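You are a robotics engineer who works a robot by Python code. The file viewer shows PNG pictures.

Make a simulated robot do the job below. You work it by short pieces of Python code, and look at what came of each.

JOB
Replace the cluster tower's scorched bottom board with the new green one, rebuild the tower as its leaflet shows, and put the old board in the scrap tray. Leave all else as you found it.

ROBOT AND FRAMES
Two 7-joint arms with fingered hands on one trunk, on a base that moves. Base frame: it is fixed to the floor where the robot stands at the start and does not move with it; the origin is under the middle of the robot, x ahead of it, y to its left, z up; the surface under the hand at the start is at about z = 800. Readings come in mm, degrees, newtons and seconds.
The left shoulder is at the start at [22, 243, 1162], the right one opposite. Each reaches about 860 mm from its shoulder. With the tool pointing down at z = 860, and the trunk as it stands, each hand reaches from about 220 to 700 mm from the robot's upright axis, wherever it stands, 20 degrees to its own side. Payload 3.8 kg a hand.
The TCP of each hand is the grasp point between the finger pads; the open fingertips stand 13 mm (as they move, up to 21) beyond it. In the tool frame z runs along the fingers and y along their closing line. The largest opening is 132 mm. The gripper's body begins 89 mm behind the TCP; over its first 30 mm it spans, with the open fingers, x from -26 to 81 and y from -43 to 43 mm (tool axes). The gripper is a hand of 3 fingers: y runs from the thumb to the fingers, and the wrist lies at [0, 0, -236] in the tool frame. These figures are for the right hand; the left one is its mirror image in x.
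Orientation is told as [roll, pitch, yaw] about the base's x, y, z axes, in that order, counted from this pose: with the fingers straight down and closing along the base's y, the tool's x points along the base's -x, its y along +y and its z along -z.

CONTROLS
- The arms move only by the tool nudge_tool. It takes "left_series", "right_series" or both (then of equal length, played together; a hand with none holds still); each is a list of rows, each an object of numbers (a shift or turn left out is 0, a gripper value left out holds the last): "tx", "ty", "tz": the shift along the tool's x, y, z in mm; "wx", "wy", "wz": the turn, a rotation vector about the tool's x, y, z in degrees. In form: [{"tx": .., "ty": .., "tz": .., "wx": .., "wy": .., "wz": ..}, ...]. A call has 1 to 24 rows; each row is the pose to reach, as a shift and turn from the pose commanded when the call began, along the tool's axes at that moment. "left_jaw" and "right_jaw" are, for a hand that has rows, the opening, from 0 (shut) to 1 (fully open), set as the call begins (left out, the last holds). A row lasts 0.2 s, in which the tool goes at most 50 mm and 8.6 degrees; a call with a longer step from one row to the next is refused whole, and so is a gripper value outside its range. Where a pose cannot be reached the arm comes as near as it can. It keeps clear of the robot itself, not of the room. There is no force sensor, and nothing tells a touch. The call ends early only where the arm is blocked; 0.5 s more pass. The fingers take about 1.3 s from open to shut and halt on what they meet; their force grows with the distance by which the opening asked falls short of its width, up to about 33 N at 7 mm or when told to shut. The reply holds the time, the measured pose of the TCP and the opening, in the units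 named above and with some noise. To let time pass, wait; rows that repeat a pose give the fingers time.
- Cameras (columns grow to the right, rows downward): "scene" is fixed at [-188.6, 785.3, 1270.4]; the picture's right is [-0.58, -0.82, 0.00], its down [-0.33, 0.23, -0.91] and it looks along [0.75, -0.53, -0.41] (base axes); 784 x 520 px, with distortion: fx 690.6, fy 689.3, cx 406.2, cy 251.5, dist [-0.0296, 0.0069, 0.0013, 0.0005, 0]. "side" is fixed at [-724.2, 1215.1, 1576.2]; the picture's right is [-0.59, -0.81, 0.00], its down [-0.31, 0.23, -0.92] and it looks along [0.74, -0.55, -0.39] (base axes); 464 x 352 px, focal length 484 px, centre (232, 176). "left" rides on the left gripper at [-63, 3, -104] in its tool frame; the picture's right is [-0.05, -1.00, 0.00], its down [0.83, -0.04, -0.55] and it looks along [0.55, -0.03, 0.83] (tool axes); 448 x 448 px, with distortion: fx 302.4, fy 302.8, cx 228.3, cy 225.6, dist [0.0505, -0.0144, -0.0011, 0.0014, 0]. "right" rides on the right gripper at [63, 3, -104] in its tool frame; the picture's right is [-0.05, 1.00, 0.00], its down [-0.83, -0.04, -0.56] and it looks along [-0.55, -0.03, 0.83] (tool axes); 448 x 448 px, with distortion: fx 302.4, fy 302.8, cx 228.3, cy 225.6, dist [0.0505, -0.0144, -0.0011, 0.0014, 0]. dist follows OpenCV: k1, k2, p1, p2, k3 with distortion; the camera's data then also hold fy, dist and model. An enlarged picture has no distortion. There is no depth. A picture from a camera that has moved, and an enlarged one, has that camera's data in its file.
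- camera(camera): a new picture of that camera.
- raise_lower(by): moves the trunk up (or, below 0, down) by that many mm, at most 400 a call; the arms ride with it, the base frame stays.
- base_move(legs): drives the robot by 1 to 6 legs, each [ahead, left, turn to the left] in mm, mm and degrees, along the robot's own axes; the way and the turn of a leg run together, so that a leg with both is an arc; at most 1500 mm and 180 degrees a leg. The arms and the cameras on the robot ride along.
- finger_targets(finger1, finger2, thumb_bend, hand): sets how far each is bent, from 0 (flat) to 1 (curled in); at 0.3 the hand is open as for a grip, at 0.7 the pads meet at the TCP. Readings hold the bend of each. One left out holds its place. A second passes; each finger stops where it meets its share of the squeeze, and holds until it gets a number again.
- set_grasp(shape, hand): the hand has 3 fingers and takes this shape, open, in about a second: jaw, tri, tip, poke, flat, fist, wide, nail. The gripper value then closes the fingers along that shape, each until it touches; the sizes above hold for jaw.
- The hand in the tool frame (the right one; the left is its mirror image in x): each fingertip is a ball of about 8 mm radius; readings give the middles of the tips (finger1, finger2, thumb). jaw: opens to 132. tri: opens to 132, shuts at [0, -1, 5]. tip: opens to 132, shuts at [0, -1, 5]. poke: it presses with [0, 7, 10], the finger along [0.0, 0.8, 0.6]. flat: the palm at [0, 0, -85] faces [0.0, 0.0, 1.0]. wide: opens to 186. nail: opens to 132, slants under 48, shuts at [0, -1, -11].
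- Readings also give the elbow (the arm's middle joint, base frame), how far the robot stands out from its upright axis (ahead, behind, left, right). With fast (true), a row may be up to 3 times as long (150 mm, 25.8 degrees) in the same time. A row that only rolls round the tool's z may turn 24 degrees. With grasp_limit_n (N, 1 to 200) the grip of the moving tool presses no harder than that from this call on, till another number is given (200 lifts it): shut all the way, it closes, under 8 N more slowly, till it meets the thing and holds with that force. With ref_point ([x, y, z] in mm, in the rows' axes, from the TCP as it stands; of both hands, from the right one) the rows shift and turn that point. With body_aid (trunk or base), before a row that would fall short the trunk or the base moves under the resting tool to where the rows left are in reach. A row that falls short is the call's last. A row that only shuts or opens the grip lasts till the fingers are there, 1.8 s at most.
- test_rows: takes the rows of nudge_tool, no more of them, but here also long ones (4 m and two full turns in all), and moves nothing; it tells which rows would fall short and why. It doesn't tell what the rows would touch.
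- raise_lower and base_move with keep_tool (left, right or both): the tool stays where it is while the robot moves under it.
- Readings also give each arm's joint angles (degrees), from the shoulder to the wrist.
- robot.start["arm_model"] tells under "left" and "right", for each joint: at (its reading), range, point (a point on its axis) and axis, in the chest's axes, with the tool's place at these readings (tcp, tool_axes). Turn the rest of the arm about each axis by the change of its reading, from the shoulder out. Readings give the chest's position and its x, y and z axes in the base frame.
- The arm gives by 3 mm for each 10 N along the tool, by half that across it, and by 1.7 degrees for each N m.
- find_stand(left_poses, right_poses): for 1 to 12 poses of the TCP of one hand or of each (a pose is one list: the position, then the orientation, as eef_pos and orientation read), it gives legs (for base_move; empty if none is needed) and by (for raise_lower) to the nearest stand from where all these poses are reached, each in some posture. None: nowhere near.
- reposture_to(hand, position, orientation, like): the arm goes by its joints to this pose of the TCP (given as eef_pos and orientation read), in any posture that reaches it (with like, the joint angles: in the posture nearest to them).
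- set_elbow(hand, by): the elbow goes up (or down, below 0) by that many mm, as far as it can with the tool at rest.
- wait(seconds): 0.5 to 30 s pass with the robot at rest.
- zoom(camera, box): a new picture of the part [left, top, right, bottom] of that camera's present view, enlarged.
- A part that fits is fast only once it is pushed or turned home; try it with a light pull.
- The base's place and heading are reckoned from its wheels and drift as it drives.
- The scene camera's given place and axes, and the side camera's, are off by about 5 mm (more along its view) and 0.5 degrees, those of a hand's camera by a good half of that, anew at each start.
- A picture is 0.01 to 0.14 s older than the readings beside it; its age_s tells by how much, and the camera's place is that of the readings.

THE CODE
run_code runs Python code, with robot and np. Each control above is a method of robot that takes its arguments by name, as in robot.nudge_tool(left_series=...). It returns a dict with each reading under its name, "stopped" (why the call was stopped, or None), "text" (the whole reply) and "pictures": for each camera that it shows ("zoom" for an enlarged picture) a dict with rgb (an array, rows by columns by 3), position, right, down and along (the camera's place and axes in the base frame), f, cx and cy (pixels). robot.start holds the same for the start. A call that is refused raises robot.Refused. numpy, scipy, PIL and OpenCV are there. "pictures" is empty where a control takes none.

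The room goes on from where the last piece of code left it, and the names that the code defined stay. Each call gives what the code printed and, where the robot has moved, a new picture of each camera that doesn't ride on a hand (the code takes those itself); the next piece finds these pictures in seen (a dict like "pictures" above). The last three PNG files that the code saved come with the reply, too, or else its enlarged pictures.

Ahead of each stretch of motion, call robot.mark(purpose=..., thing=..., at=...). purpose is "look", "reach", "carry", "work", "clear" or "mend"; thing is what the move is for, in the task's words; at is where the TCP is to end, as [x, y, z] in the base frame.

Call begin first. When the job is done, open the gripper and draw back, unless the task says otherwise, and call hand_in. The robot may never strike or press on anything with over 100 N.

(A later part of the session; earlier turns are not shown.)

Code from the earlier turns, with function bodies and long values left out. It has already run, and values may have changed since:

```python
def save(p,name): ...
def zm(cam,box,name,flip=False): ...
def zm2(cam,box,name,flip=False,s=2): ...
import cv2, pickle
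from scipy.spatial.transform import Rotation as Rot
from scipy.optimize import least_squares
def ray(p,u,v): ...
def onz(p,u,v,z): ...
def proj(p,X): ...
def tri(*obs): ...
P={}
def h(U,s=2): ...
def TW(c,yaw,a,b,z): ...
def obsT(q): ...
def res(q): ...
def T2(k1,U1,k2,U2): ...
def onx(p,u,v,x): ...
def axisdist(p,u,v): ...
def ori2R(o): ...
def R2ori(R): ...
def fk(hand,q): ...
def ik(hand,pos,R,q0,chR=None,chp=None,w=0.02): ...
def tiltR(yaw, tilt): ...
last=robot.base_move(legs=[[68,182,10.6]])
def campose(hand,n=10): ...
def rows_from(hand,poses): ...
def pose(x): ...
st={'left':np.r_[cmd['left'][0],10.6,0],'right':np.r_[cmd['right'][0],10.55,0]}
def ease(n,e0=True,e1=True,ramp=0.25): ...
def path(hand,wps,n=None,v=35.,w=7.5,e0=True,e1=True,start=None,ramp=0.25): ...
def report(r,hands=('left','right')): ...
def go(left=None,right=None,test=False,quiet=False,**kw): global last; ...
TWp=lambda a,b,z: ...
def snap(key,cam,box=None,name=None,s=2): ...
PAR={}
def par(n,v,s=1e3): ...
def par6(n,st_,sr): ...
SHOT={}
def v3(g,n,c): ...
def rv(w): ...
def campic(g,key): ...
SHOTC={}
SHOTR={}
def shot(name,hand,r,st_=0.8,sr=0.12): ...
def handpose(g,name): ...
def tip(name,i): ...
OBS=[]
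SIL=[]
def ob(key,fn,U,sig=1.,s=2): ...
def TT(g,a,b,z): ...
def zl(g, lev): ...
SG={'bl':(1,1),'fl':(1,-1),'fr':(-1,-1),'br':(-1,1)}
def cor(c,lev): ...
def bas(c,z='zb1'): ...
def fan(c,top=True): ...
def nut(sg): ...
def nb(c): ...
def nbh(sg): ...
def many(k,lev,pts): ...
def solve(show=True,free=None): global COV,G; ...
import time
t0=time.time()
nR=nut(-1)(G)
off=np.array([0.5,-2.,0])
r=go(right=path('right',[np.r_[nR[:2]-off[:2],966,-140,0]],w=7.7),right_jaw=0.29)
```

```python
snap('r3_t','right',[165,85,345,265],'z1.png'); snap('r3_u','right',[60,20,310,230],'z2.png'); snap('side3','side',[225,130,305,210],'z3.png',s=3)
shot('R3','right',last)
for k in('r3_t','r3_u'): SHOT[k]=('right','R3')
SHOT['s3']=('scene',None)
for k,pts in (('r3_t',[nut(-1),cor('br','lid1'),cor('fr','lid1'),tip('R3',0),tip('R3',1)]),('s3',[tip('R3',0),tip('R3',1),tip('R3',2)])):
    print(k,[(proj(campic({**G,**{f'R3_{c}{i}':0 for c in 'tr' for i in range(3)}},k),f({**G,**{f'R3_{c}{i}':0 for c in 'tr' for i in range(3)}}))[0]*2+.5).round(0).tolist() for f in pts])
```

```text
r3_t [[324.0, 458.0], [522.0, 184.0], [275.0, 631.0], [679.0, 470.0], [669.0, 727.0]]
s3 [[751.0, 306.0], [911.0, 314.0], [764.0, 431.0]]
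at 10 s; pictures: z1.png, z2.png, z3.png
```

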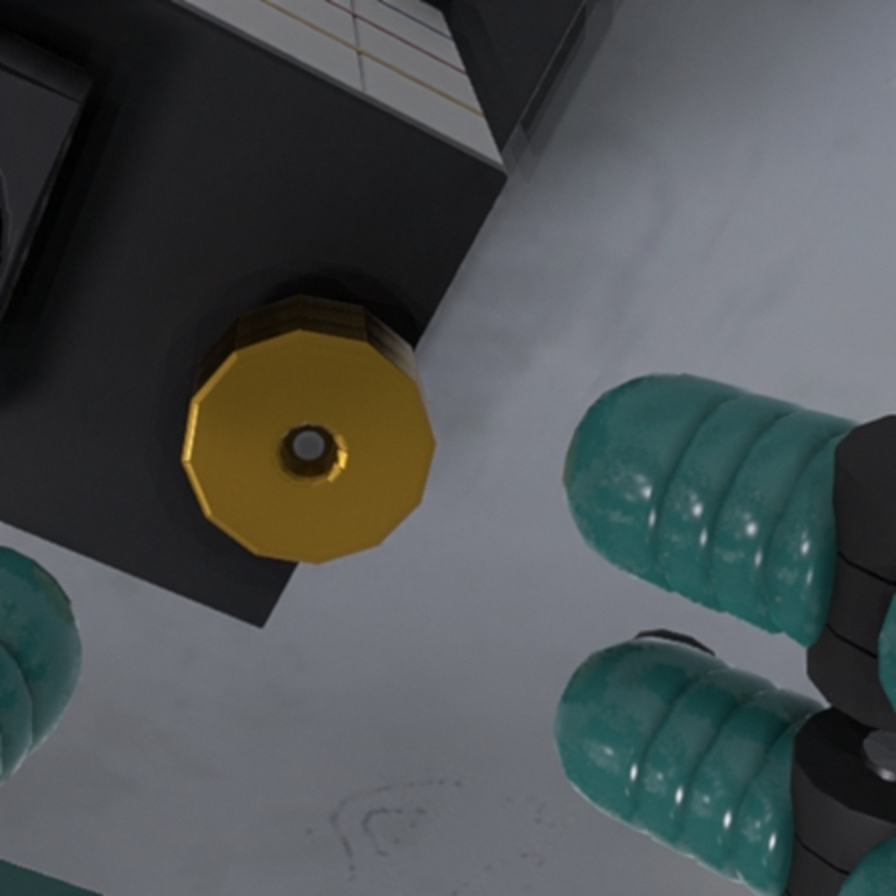

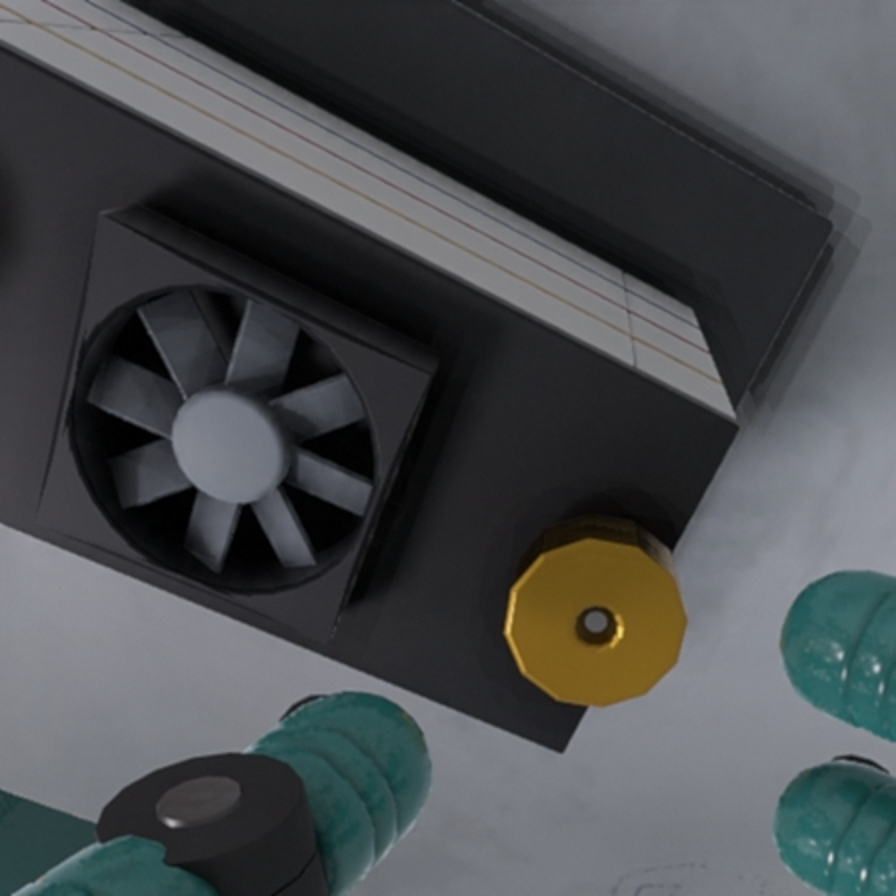

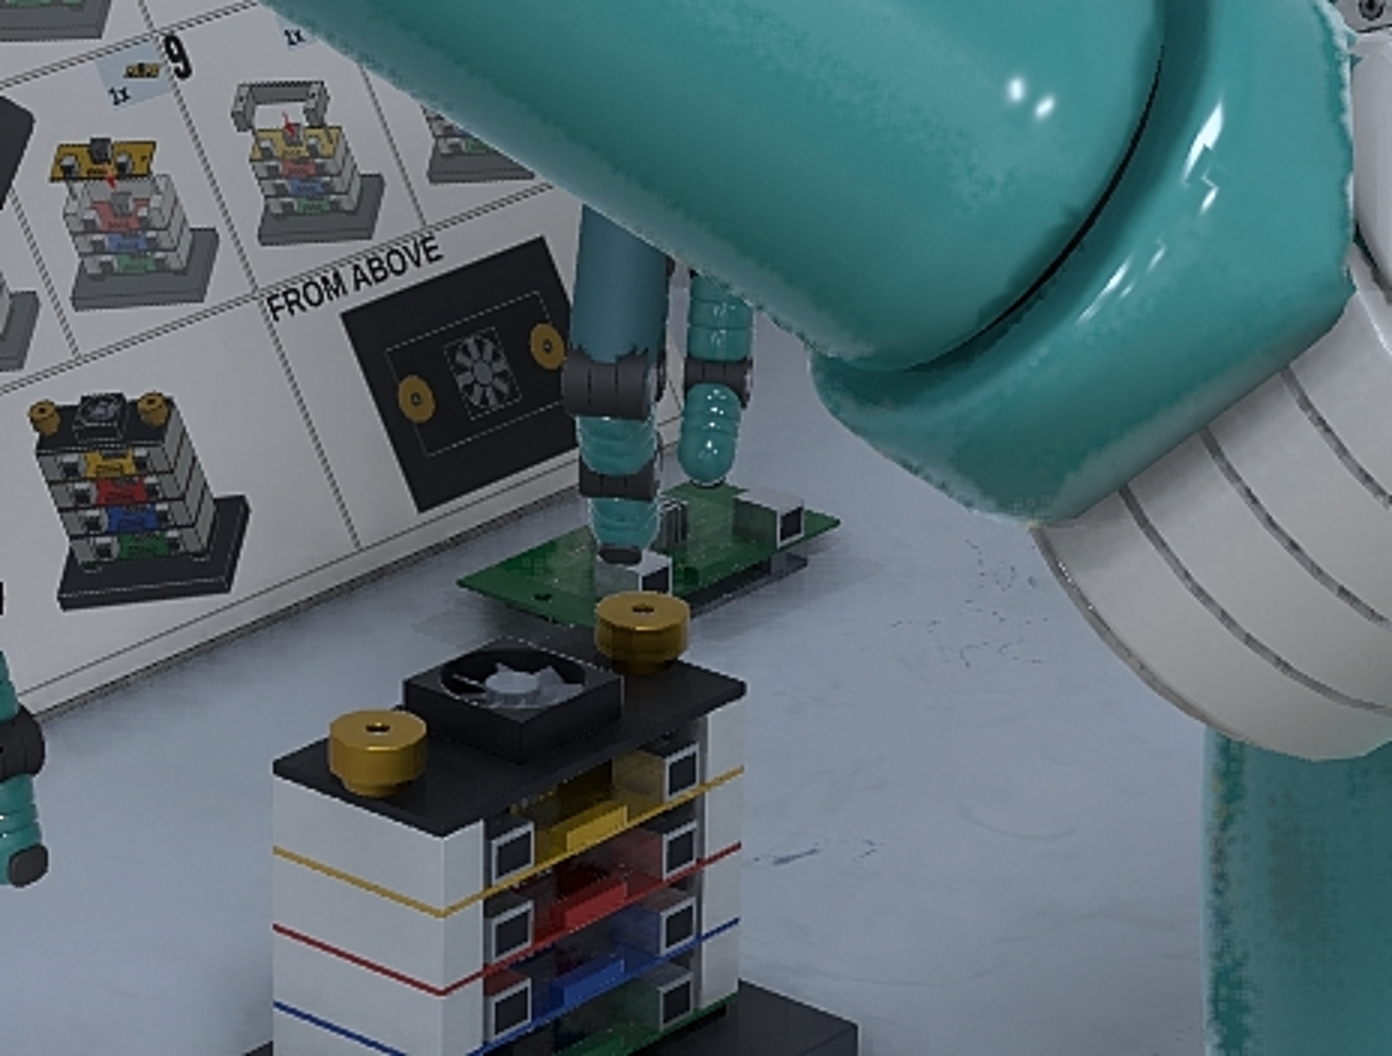

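```python
ob('r3_t',nut(-1),(311,452));ob('r3_t',cor('br','lid1'),(507,176));ob('r3_t',cor('fr','lid1'),(263,628))
ob('r3_u',nut(-1),(597,626));ob('r3_u',cor('br','lid1'),(738,427));ob('r3_u',cor('fr','lid1'),(565,752));ob('r3_u',bas('br'),(832,224),2);ob('r3_u',cor('br','0t'),(693,308),1.5)
ob('r3_u',fan('bl'),(102,212),1.5);ob('r3_u',fan('br'),(432,373),1.5);ob('r3_u',fan('fr'),(329,645),2)
for U in [(563,478),(585,415),(660,375),(590,545)]: SIL.append(('r3_t',tip('R3',0),h(U),'rf'))
for U in [(555,730),(575,672),(630,641),(578,790)]: SIL.append(('r3_t',tip('R3',1),h(U),'rf'))
for U in [(350,691),(410,716),(432,765),(415,812)]: SIL.append(('r3_u',tip('R3',2),h(U),'rt'))
ob('s3',tip('R3',1),(918,316),2);ob('s3',tip('R3',2),(770,432),3)
ob('s3',nut(-1),(797,597));ob('s3',nut(1),(296,808));ob('s3',cor('bl','lid1'),(101,870));ob('s3',cor('fr','lid1'),(985,736))
solve()
nR=nut(-1)(G);p,R=handpose(G,'R3'); print('nut',nR,'hand',p,'cmd',st['right'])
print('nut dia',[np.linalg.norm(onz(campic(G,'r3_t'),*h(U),G['znut']-0.5)-nR).round(1) for U in [(182,461),(436,443),(317,563),(300,330),(423,502),(192,400)]])
print('block edge',[ (onz(campic(G,'r3_u'),*h((635,368)),zl(G,'lid0'))-cor('br','lid0')(G))])
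print([ (R.T@(tip('R3',i)(G)-p)).round(2) for i in range(3)])
```

```text
rms 0.57 sil [-1.  -0.3 -0.5  0.2  0.7 -3.2 -1.8 -0.5  1.6  1.1  0.6  1.2  2.4  2.7  0.7  0.2 -1.2  0.6  1.8  1.6 -0.   1.3 -0.9 -3.4 -2.7 -1.5]
 out 47 s_nb [589.5 656.5] [-2.43  0.62]
{'cx': (449.89, 0.56), 'cy': (280.38, 0.52), 'yaw': (10.9, 0.14), 'L': (120.46, 0.32), 'W': (57.66, 0.17), 'BL': (159.74, 0.58), 'BW': (109.32, 0.47), 'zb1': (812.44, 0.8), 'zb0': (801.48, 0.83), 'zg0': (819.2, 0.74), 'tb': (1.7, 0.11), 'pitch': (22.04, 0.07), 'tl': (3.66, 0.13), 'hs': (104.91, 0.32), 'znut': (926.46, 0.59), 'F': (40.16, 0.18), 'zf': (923.32, 0.61), 'nx': (704.16, 1.08), 'ny': (21.73, 1.19), 'nyaw': (10.92, 0.17), 'nz': (812.06, 0.93), 'rf': (7.7, 0.19), 'rt': (8.34, 0.2)}
scene [ -4.99   1.73 -15.63] [ 0.4  -0.2  -0.25]
right [ 0.94 -1.64  5.26] [-0.05 -0.44  0.12]
left [0. 0. 0.] [0. 0. 0.]
R0 [ 1.15  5.21 -0.21] [ 0.14 -0.07  0.13]
R1 [-0.49 -0.34 -0.07] [0.08 0.   0.11]
R2 [-0.11  0.09 -0.47] [ 0.02 -0.09  0.01]
L2 [0.4  0.22 0.61] [-0.    0.01  0.03]
R3 [-0.13 -0.63 -0.19] [-0.05 -0.07 -0.05]
nut [459.8  228.88 926.46] hand [461.17 227.97 964.81] cmd [ 459.06  230.54  966.   -140.      0.  ]
nut dia [np.float64(12.8), np.float64(12.5), np.float64(12.8), np.float64(12.3), np.float64(12.8), np.float64(12.6)]
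block edge [array([-3.03, 15.7 ,  0.  ])]
[array([11.64, 26.48,  4.6 ]), array([-11.4 ,  26.75,   3.85]), array([  0.01, -27.42,   4.31])]
at 10 s; pictures: none, as the robot has not moved
```

```python
SHOT['r3']=('right','R3')
def tool_onx(key,shotn,U,x):
    p,R=handpose(G,shotn); o,d=ray(campic(G,key),*h(U)); o=R.T@(o-p); d=R.T@d; return o+d*(x-o[0])/d[0]
for n,U,x in [('thumb dist',(232,451),11.5),('thumb mid',(25,574),13),('f1 dist',(720,353),22),('f1 mid',(905,463),23)]: print(n,tool_onx('r3','R3',U,x))
p,R=handpose(G,'R3'); print('cam in tool',R.T@(campic(G,'r3')['position']-p))
```

```text
thumb dist [ 11.5 -35.4 -20.2]
thumb mid [ 13.   -50.81 -47.36]
f1 dist [ 22.    39.62 -15.93]
f1 mid [ 23.   47.5 -46.4]
cam in tool [ 62.46   3.63 -99.51]
at 10 s; pictures: none, as the robot has not moved
```

```python
OFF={'right':np.array([1.8,-2.5,-0.9]),'left':np.array([-0.3,-1.0,0.4])}
tg=np.r_[nR[:2],928.3]-OFF['right']
r=go(right=path('right',[np.r_[tg[:2],950,-140,0],np.r_[tg,-140,0]],v=12),right_jaw=0.25)
snap('r4','right',[140,120,320,300],'z1.png'); snap('s4','scene',[425,190,525,275],'z2.png');
shot('R4','right',last); SHOT['r4']=('right','R4'); SHOT['s4']=('scene',None)
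G={k:PAR[k][0] for k in PAR}
def pr2(key,*fs,s=2): return [(proj(campic(G,key),f(G) if callable(f) else f)[0]*s+(s-1)/2).round(0).tolist() for f in fs]
print(pr2('r4',nut(-1),cor('br','lid1'),cor('fr','lid1')))
```

```text
right cmd [ 458.   231.4  929.2 -140.     0. ] err [ 1.9 -0.6  0.7] [-0.2 -0.1  0.2] w 32.8 q [99, 43, -79, 108, 92, -84, 146] tips [[12.4, 23.5, 6.2], [-11.2, 24.1, 5.4], [-0.4, -25.3, 3.4]]
t 10.7 stopped None
[[452.0, 456.0], [701.0, 111.0], [393.0, 630.0]]
at 11 s; pictures: scene, side, z1.png, z2.png
```

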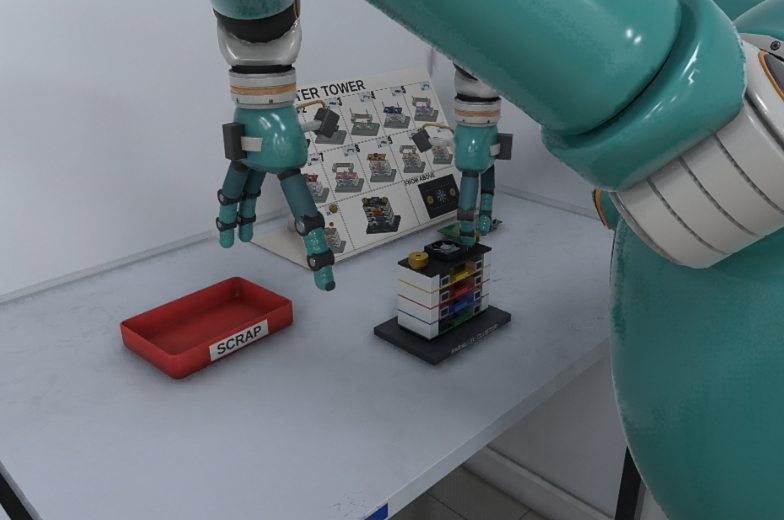

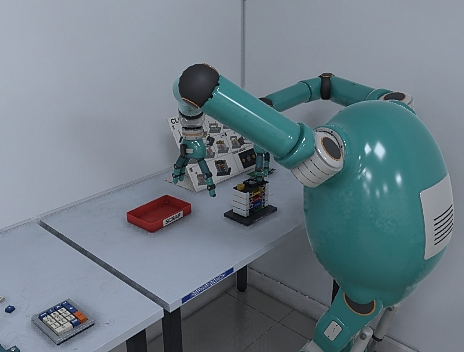

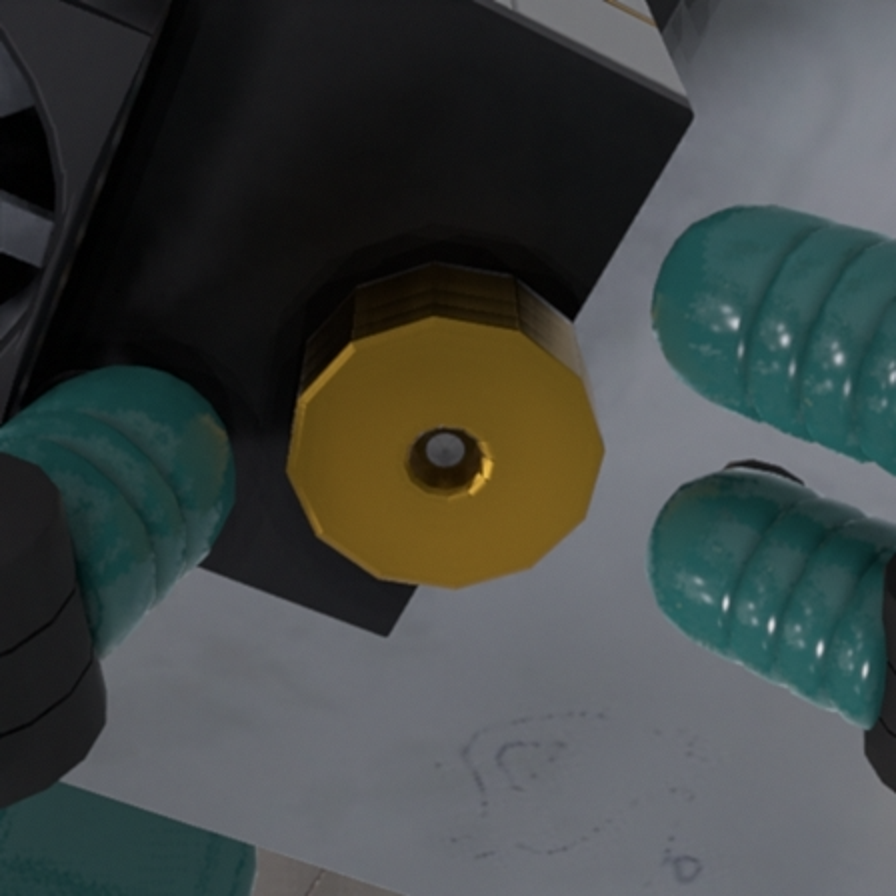

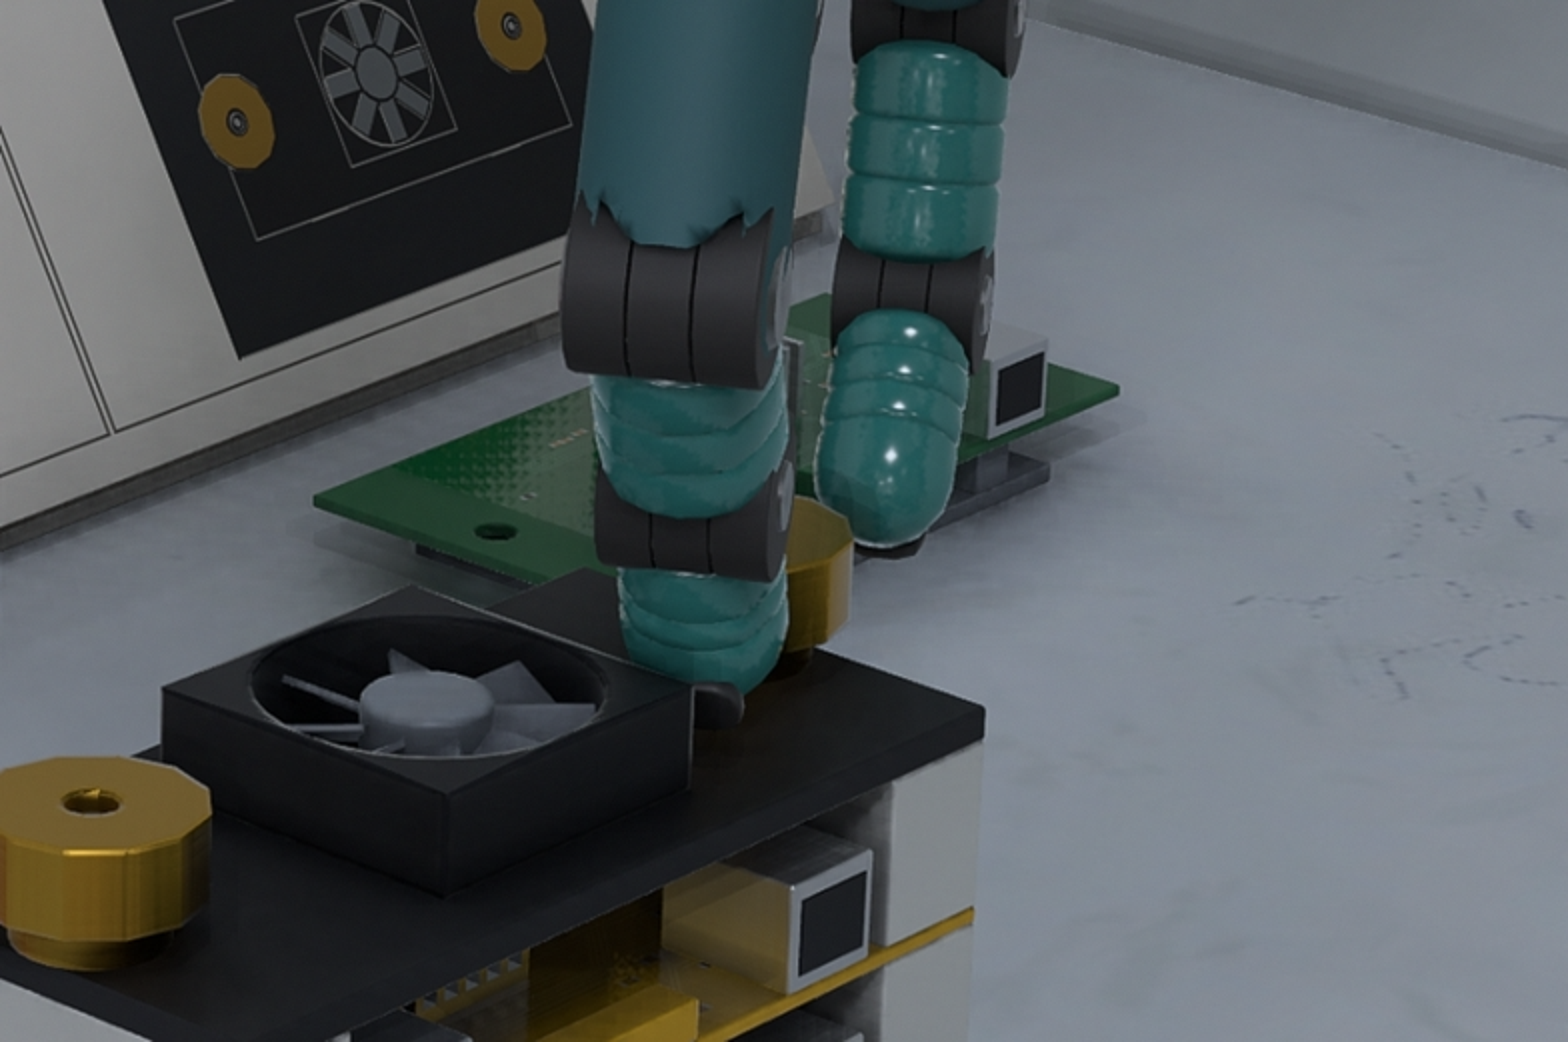

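```python
def tip(name,i):
    for j in (1,2): par(f'{name}tip{i}{j}',0.,0.6)
    def f(g):
        hd,_,tp=SHOTR[name]; p,R=handpose(g,name); sx=(1 if hd=='right' else -1)*[12,-12,0][i]
        return p+R@np.array([sx,tp[i][1]+g[f'{name}tip{i}1'],tp[i][2]+g[f'{name}tip{i}2']])
    return f
def retip(fn):
    if fn.__qualname__.startswith('tip.'):
        cv=dict(zip(fn.__code__.co_freevars,[c.cell_contents for c in fn.__closure__])); return tip(cv['name'],cv['i'])
    return fn
OBS[:]=[(k,retip(f),u,s) for k,f,u,s in OBS]; SIL[:]=[(k,retip(f),u,s) for k,f,u,s in SIL]
for k in [k for k in PAR if k.startswith('righttip') or k.startswith('lefttip')]: del PAR[k]
ob('r4',nut(-1),(448,461));ob('r4',cor('br','lid1'),(694,116));ob('r4',cor('fr','lid1'),(387,636))
for U in [(652,310),(680,240),(755,205),(685,380)]: SIL.append(('r4',tip('R4',0),h(U),'rf'))
for U in [(646,560),(668,502),(725,471),(672,622)]: SIL.append(('r4',tip('R4',1),h(U),'rf'))
for U in [(130,366),(205,398),(235,470),(213,545)]: SIL.append(('r4',tip('R4',2),h(U),'rt'))
ob('s4',tip('R4',1),(885,478),2);ob('s4',tip('R4',2),(703,617),3)
solve()
nR=nut(-1)(G);p,R=handpose(G,'R4'); print('nut',nR,'hand',p,'off',p-st['right'][:3],'nut in tool',R.T@(nR-p))
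print([ (R.T@(tip('R4',i)(G)-p)).round(2) for i in range(3)])
```

```text
rms 0.57 sil [-0.5  0.2 -0.   0.6  1.1 -1.3 -0.1  0.7  2.2  1.8  0.7  0.1  0.  -0.6  0.4  0.3 -0.2  0.   0.1  1.   1.2 -0.5  0.2  0.2  0.1 -1.7  0.3 -2.1 -3.5
  1.3  0.2 -0.7 -1.4  0.6 -1.5 -0.1  0.1  0.9]
 out 47 s_nb [589.5 656.5] [-2.35  0.66]
{'cx': (449.98, 0.48), 'cy': (281.0, 0.43), 'yaw': (11.0, 0.13), 'L': (120.11, 0.31), 'W': (57.47, 0.16), 'BL': (159.28, 0.57), 'BW': (109.03, 0.47), 'zb1': (812.9, 0.71), 'zb0': (801.99, 0.73), 'zg0': (819.64, 0.64), 'tb': (1.69, 0.11), 'pitch': (21.97, 0.07), 'tl': (3.67, 0.13), 'hs': (104.62, 0.32), 'znut': (926.54, 0.51), 'F': (40.04, 0.19), 'zf': (923.43, 0.53), 'nx': (704.4, 1.0), 'ny': (23.25, 1.06), 'nyaw': (10.95, 0.16), 'nz': (812.45, 0.84), 'rf': (7.56, 0.15), 'rt': (8.78, 0.19)}
scene [ -3.9    2.06 -13.22] [ 0.42 -0.29 -0.29]
right [-0.21 -2.43  5.65] [-0.08 -0.06  0.23]
left [0. 0. 0.] [0. 0. 0.]
R0 [2.08 5.09 0.11] [ 0.04 -0.05  0.2 ]
R1 [-0.23 -0.28 -0.08] [ 0.01 -0.01  0.09]
R2 [ 0.05  0.17 -0.27] [ 0.02  0.05 -0.06]
L2 [ 0.2  -0.03  0.42] [-0.    0.02  0.03]
R3 [-0.22 -0.11  0.57] [-0.02 -0.01 -0.01]
R4 [ 0.03 -0.33 -0.75] [-0.   -0.01  0.  ]
nut [459.96 229.65 926.54] hand [459.93 230.47 929.15] off [ 1.93 -0.91 -0.05] nut in tool [-0.51  0.64  2.62]
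[array([12.  , 24.06,  3.32]), array([-12.  ,  24.21,   4.3 ]), array([  0.  , -24.76,   2.54])]
at 11 s; pictures: none, as the robot has not moved
```

```python
robot.mark(purpose='work',thing='right brass nut',at=[nR[0],nR[1],927])
x=st['right']+[0,-0.6,-2.2,0,0]
r=go(right=[x,x,x],right_jaw=0.0,grasp_limit_n=22)
snap('r5','right',[140,120,320,300],'z1.png')
r=go(right=[x+[0,0,0,a,0] for a in (4,12,24,36)])
snap('r6','right',[140,120,320,300],'z2.png'); snap('s6','scene',[370,205,530,371],'z3.png');
SHOT['s6']=('scene',None); print(pr2('s6',cor('bl','lid1'),cor('fl','0t'),bas('bl'),bas('fl'),bas('fr')))
```

```text
right cmd [ 458.   230.8  927.  -140.     0. ] err [ 0.9 -3.4 -0.4] [-0.2 -0.1  0.2] w 16.8 q [99, 43, -79, 108, 92, -83, 146] tips [[11.8, 16.0, 5.2], [-11.8, 12.4, 6.6], [0.3, -20.7, 4.5]]
t 11.8 stopped None
right cmd [ 458.   230.8  927.  -104.     0. ] err [ 0.9 -3.4 -0.7] [-0.1 -0.4 -0. ] w 15.4 q [98, 43, -78, 108, 91, -84, 110] tips [[12.5, 13.3, 4.9], [-12.5, 12.7, 5.4], [-0.6, -17.9, 3.8]]
t 13.0 stopped None
[[456.0, 357.0], [658.0, 840.0], [307.0, 768.0], [687.0, 960.0], [1167.0, 683.0]]
at 13 s; pictures: scene, side, z1.png, z2.png, z3.png
```

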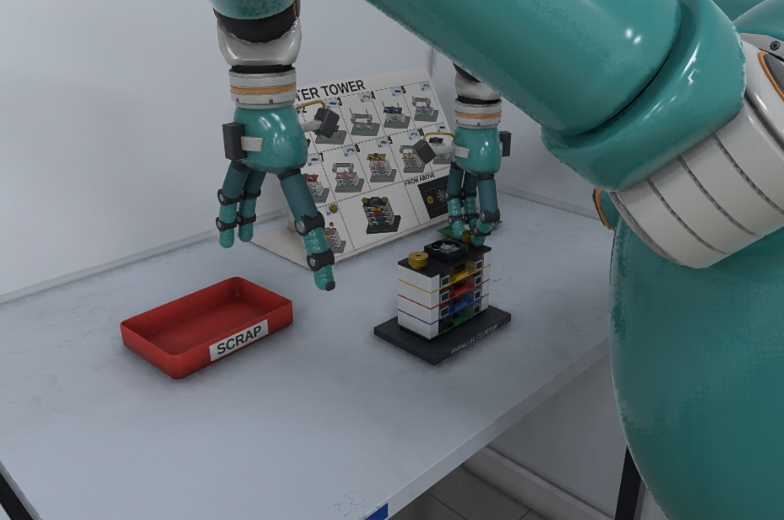

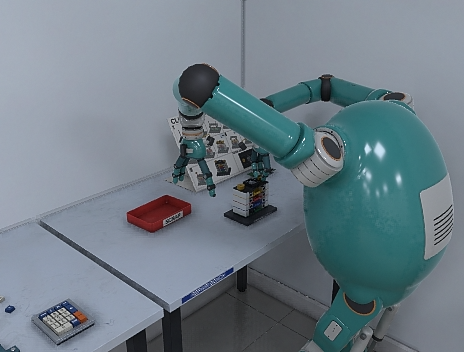

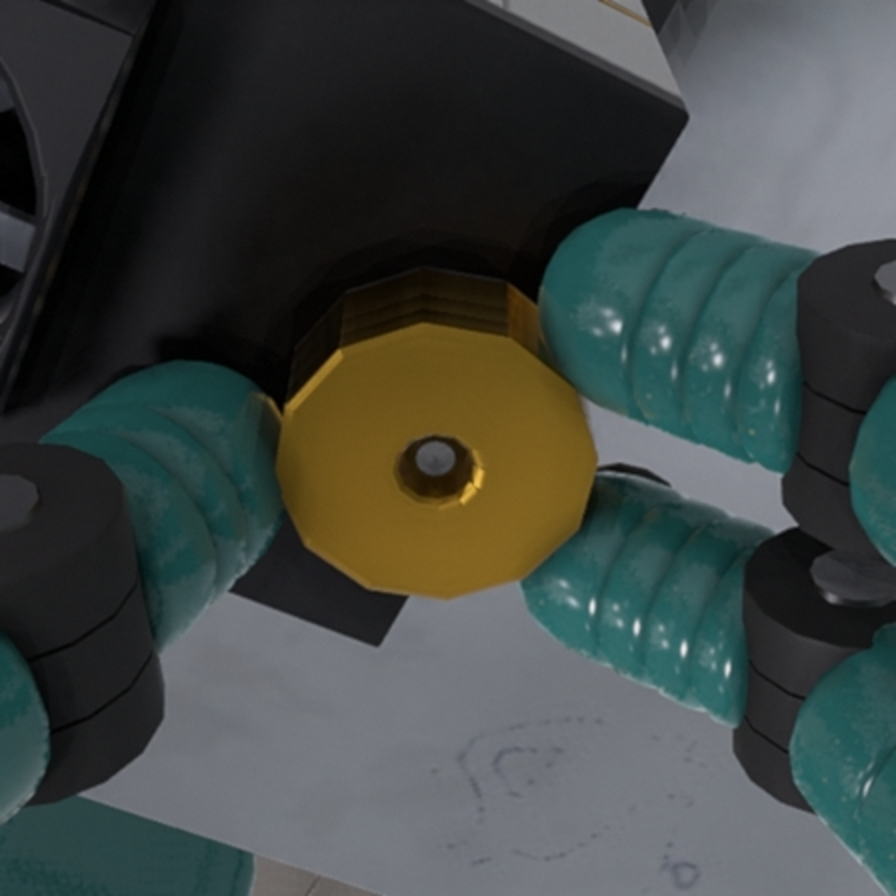

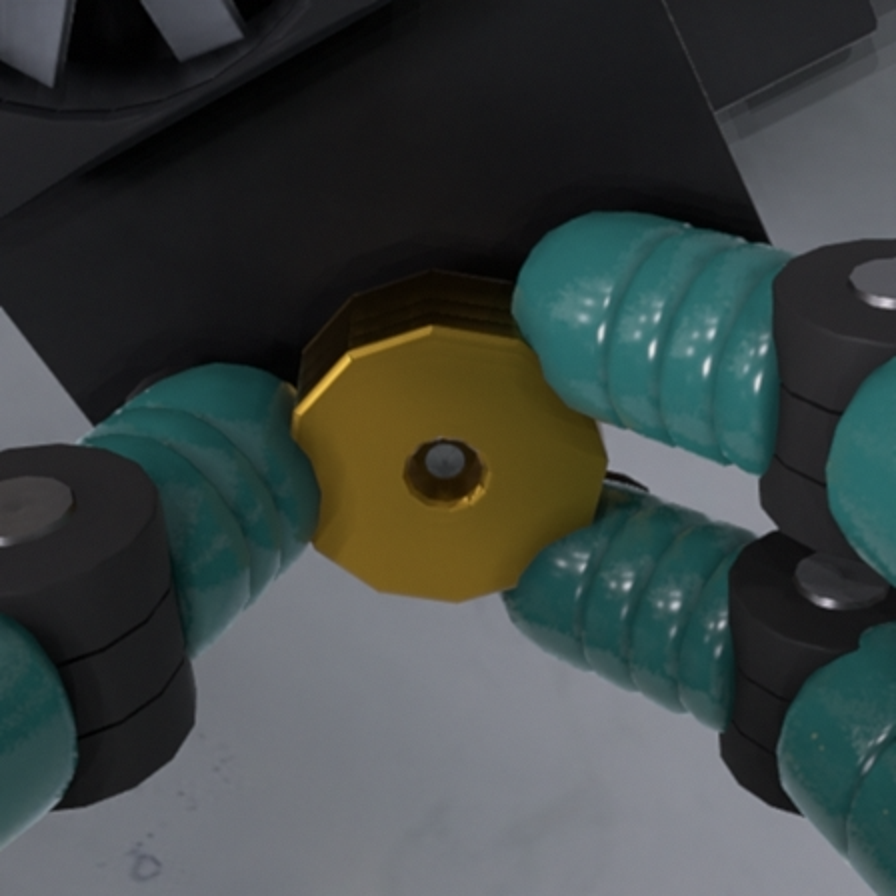

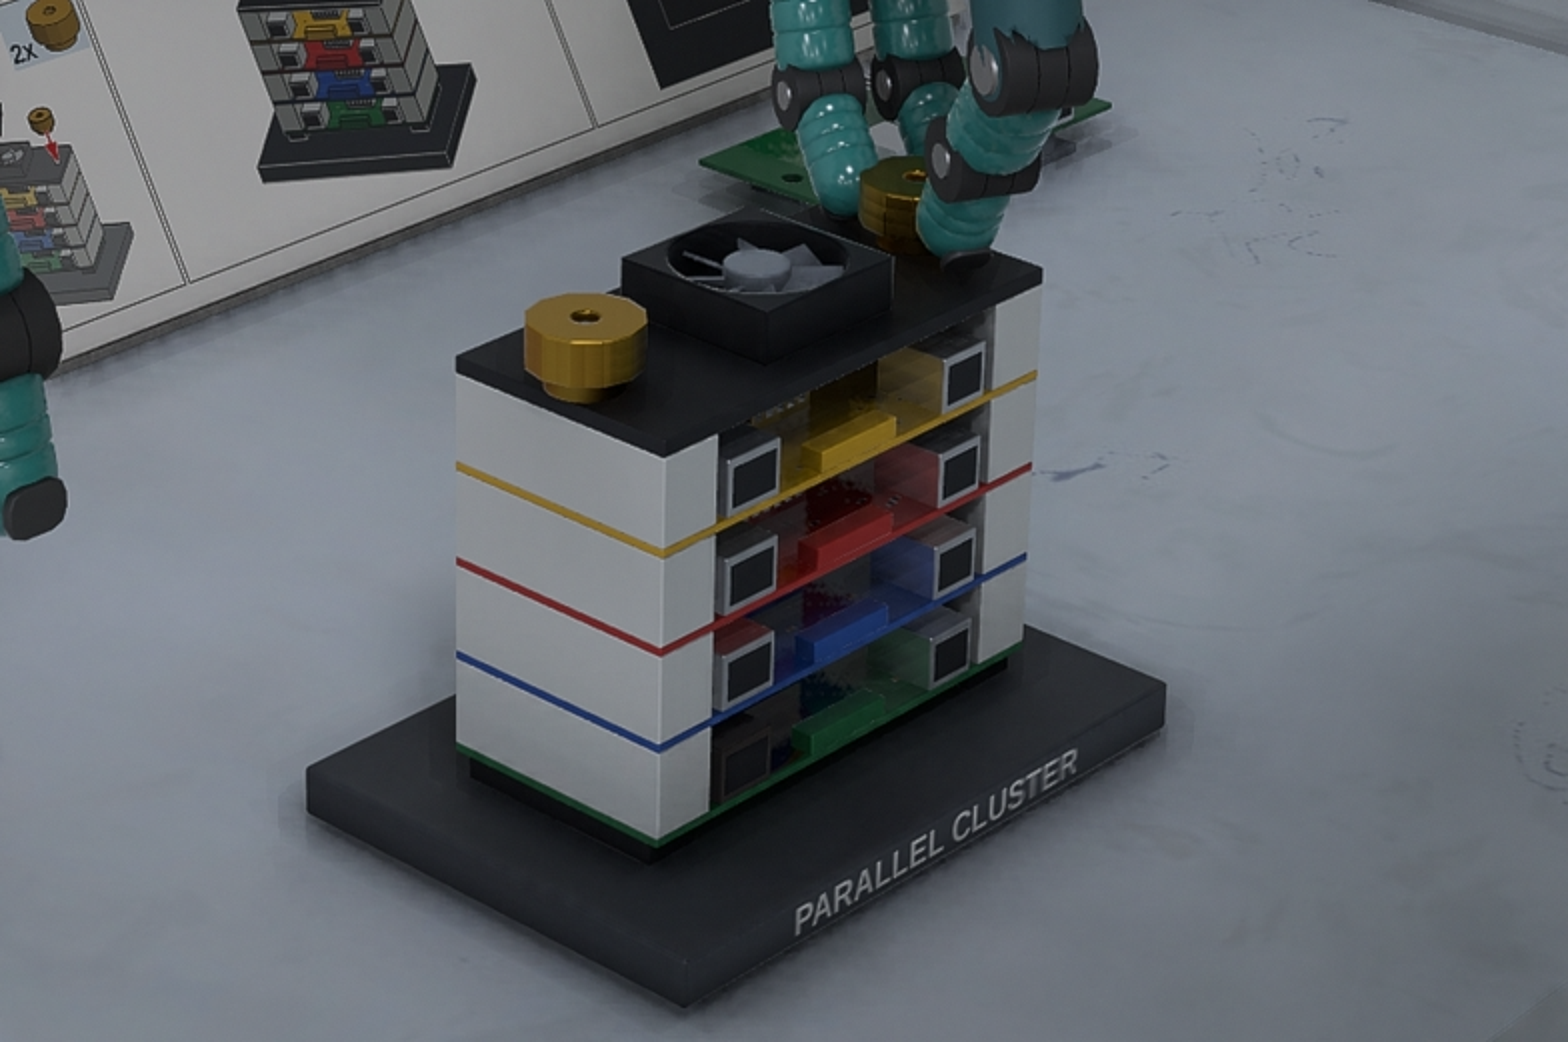

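```python
def roll(hand,to,dz=0,w=21.,**kw):
    x=st[hand].copy(); y=x.copy(); y[3]=to; y[2]+=dz
    return go(**{hand:path(hand,[y],w=w,ramp=0.15)},**kw)
r=roll('right',164)
snap('r7','right',[140,120,320,300],'z1.png'); snap('s7','scene',[425,190,525,275],'z2.png');
```

```text
right cmd [458.  230.8 927.  164.    0. ] err [0.4 0.1 0. ] [-0.1  0.  -0.1] w 14.8 q [97, 42, -77, 108, 91, -86, -158] tips [[11.9, 12.9, 5.5], [-12.6, 11.1, 4.9], [-0.2, -16.5, 4.7]]
t 16.0 stopped None
at 16 s; pictures: scene, side, z1.png, z2.png
```

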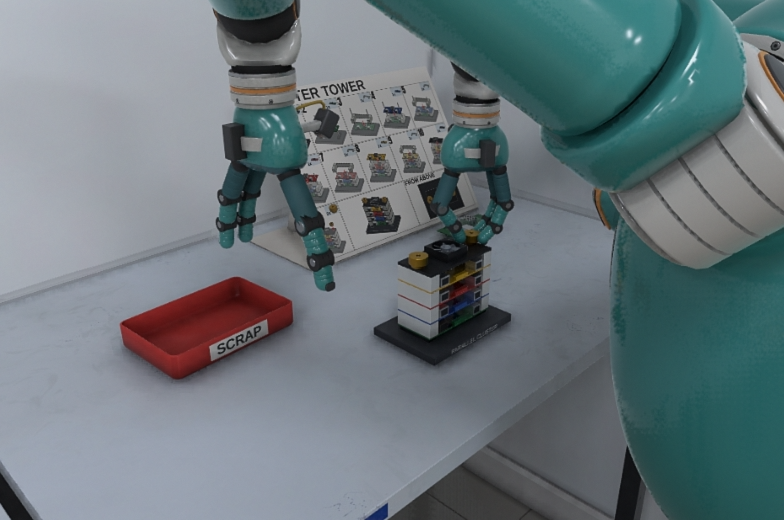

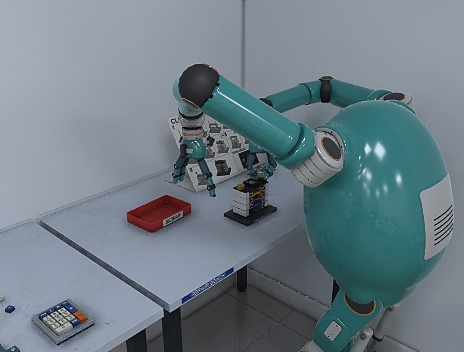

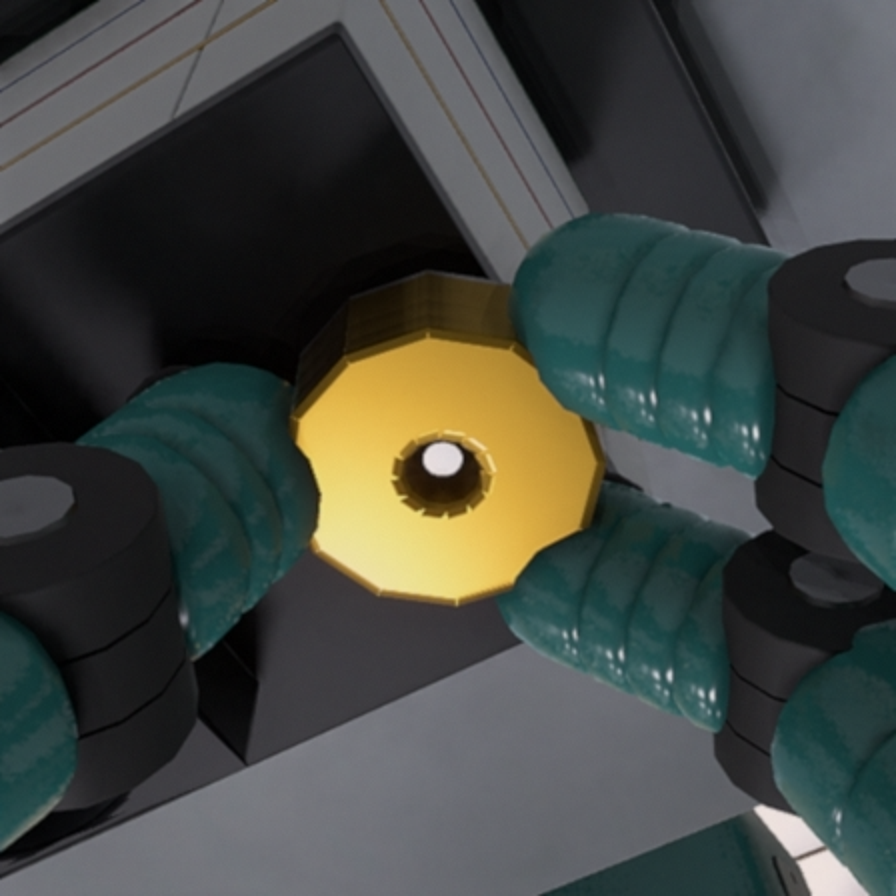

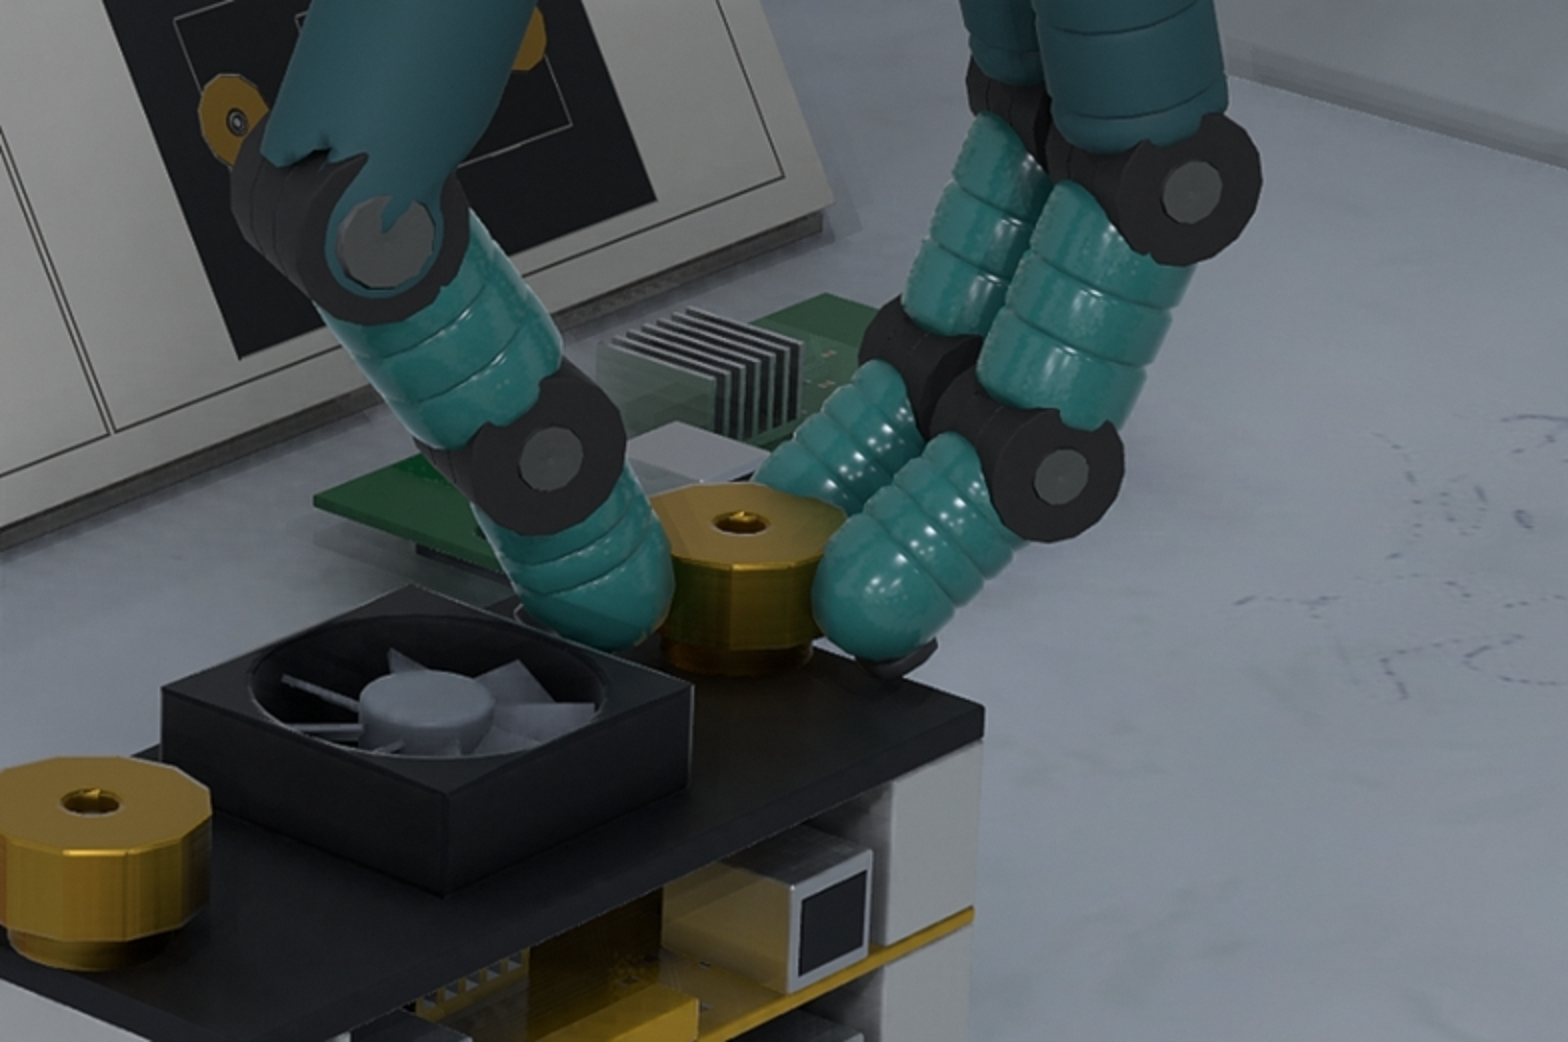

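```python
SHOT['s7']=('scene',None)
def zon(key,U,xy,s=2):
    o,d=ray(campic(G,key),*h(U,s)); t=((np.array(xy)-o[:2])@d[:2])/(d[:2]@d[:2]); X=o+t*d
    return X[2], np.cross(np.r_[d[:2]/np.linalg.norm(d[:2]),0],np.r_[X[:2]-xy,0])[2]
print(pr2('s7',nut(-1),nut(1)), zon('s7',(740,522),nR[:2]))
def bore(key,guess,rad=(40,26)):
    # centre of the dark bore on the bright top face (2x coordinates)
    im=cv2.resize(P[key]['rgb'],None,fx=2,fy=2,interpolation=cv2.INTER_CUBIC).astype(float)
    u,v=np.round(guess).astype(int); w=im[v-rad[1]:v+rad[1]+1,u-rad[0]:u+rad[0]+1]
    return w
def match(key,tkey,tU,guess,half=(36,20),srch=40):
    up=lambda k:cv2.resize(P[k]['rgb'],None,fx=2,fy=2,interpolation=cv2.INTER_CUBIC).astype(np.float32)
    A,B=up(tkey),up(key); u,v=tU; T=A[v-half[1]:v+half[1]+1,u-half[0]:u+half[0]+1]
    gu,gv=np.round(guess).astype(int); S=B[gv-half[1]-srch:gv+half[1]+1+srch,gu-half[0]-srch:gu+half[0]+1+srch]
    m=cv2.matchTemplate(S,T,cv2.TM_CCOEFF_NORMED); _,mx,_,l=cv2.minMaxLoc(m)
    return np.array([gu-srch+l[0],gv-srch+l[1]]),round(mx,2)
x=st['right']+[0,0,2.0,0,0]
r=go(right=[x])
snap('s8','scene',[425,190,525,275],'z2.png'); SHOT['s8']=('scene',None); snap('r8','right',[140,120,320,300],'z1.png')
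U,sc_=match('s8','s7',(740,522),(740,515)); print(U,sc_,zon('s8',U,nR[:2]))
```

```text
[[742.0, 528.0], [92.0, 802.0]] (np.float64(927.223500819286), np.float64(0.22592660945795448))
right cmd [458.  230.8 929.  164.    0. ] err [ 0.5  0.1 -1.8] [-0.1  0.  -0.2] w 14.5 q [97, 42, -77, 108, 91, -86, -158] tips [[11.9, 12.9, 5.5], [-12.6, 11.1, 4.9], [-0.2, -16.5, 4.7]]
t 16.5 stopped None
[740 522] 1.0 (np.float64(927.223500819286), np.float64(0.22592660945795448))
at 16 s; pictures: scene, side, z2.png, z1.png
```

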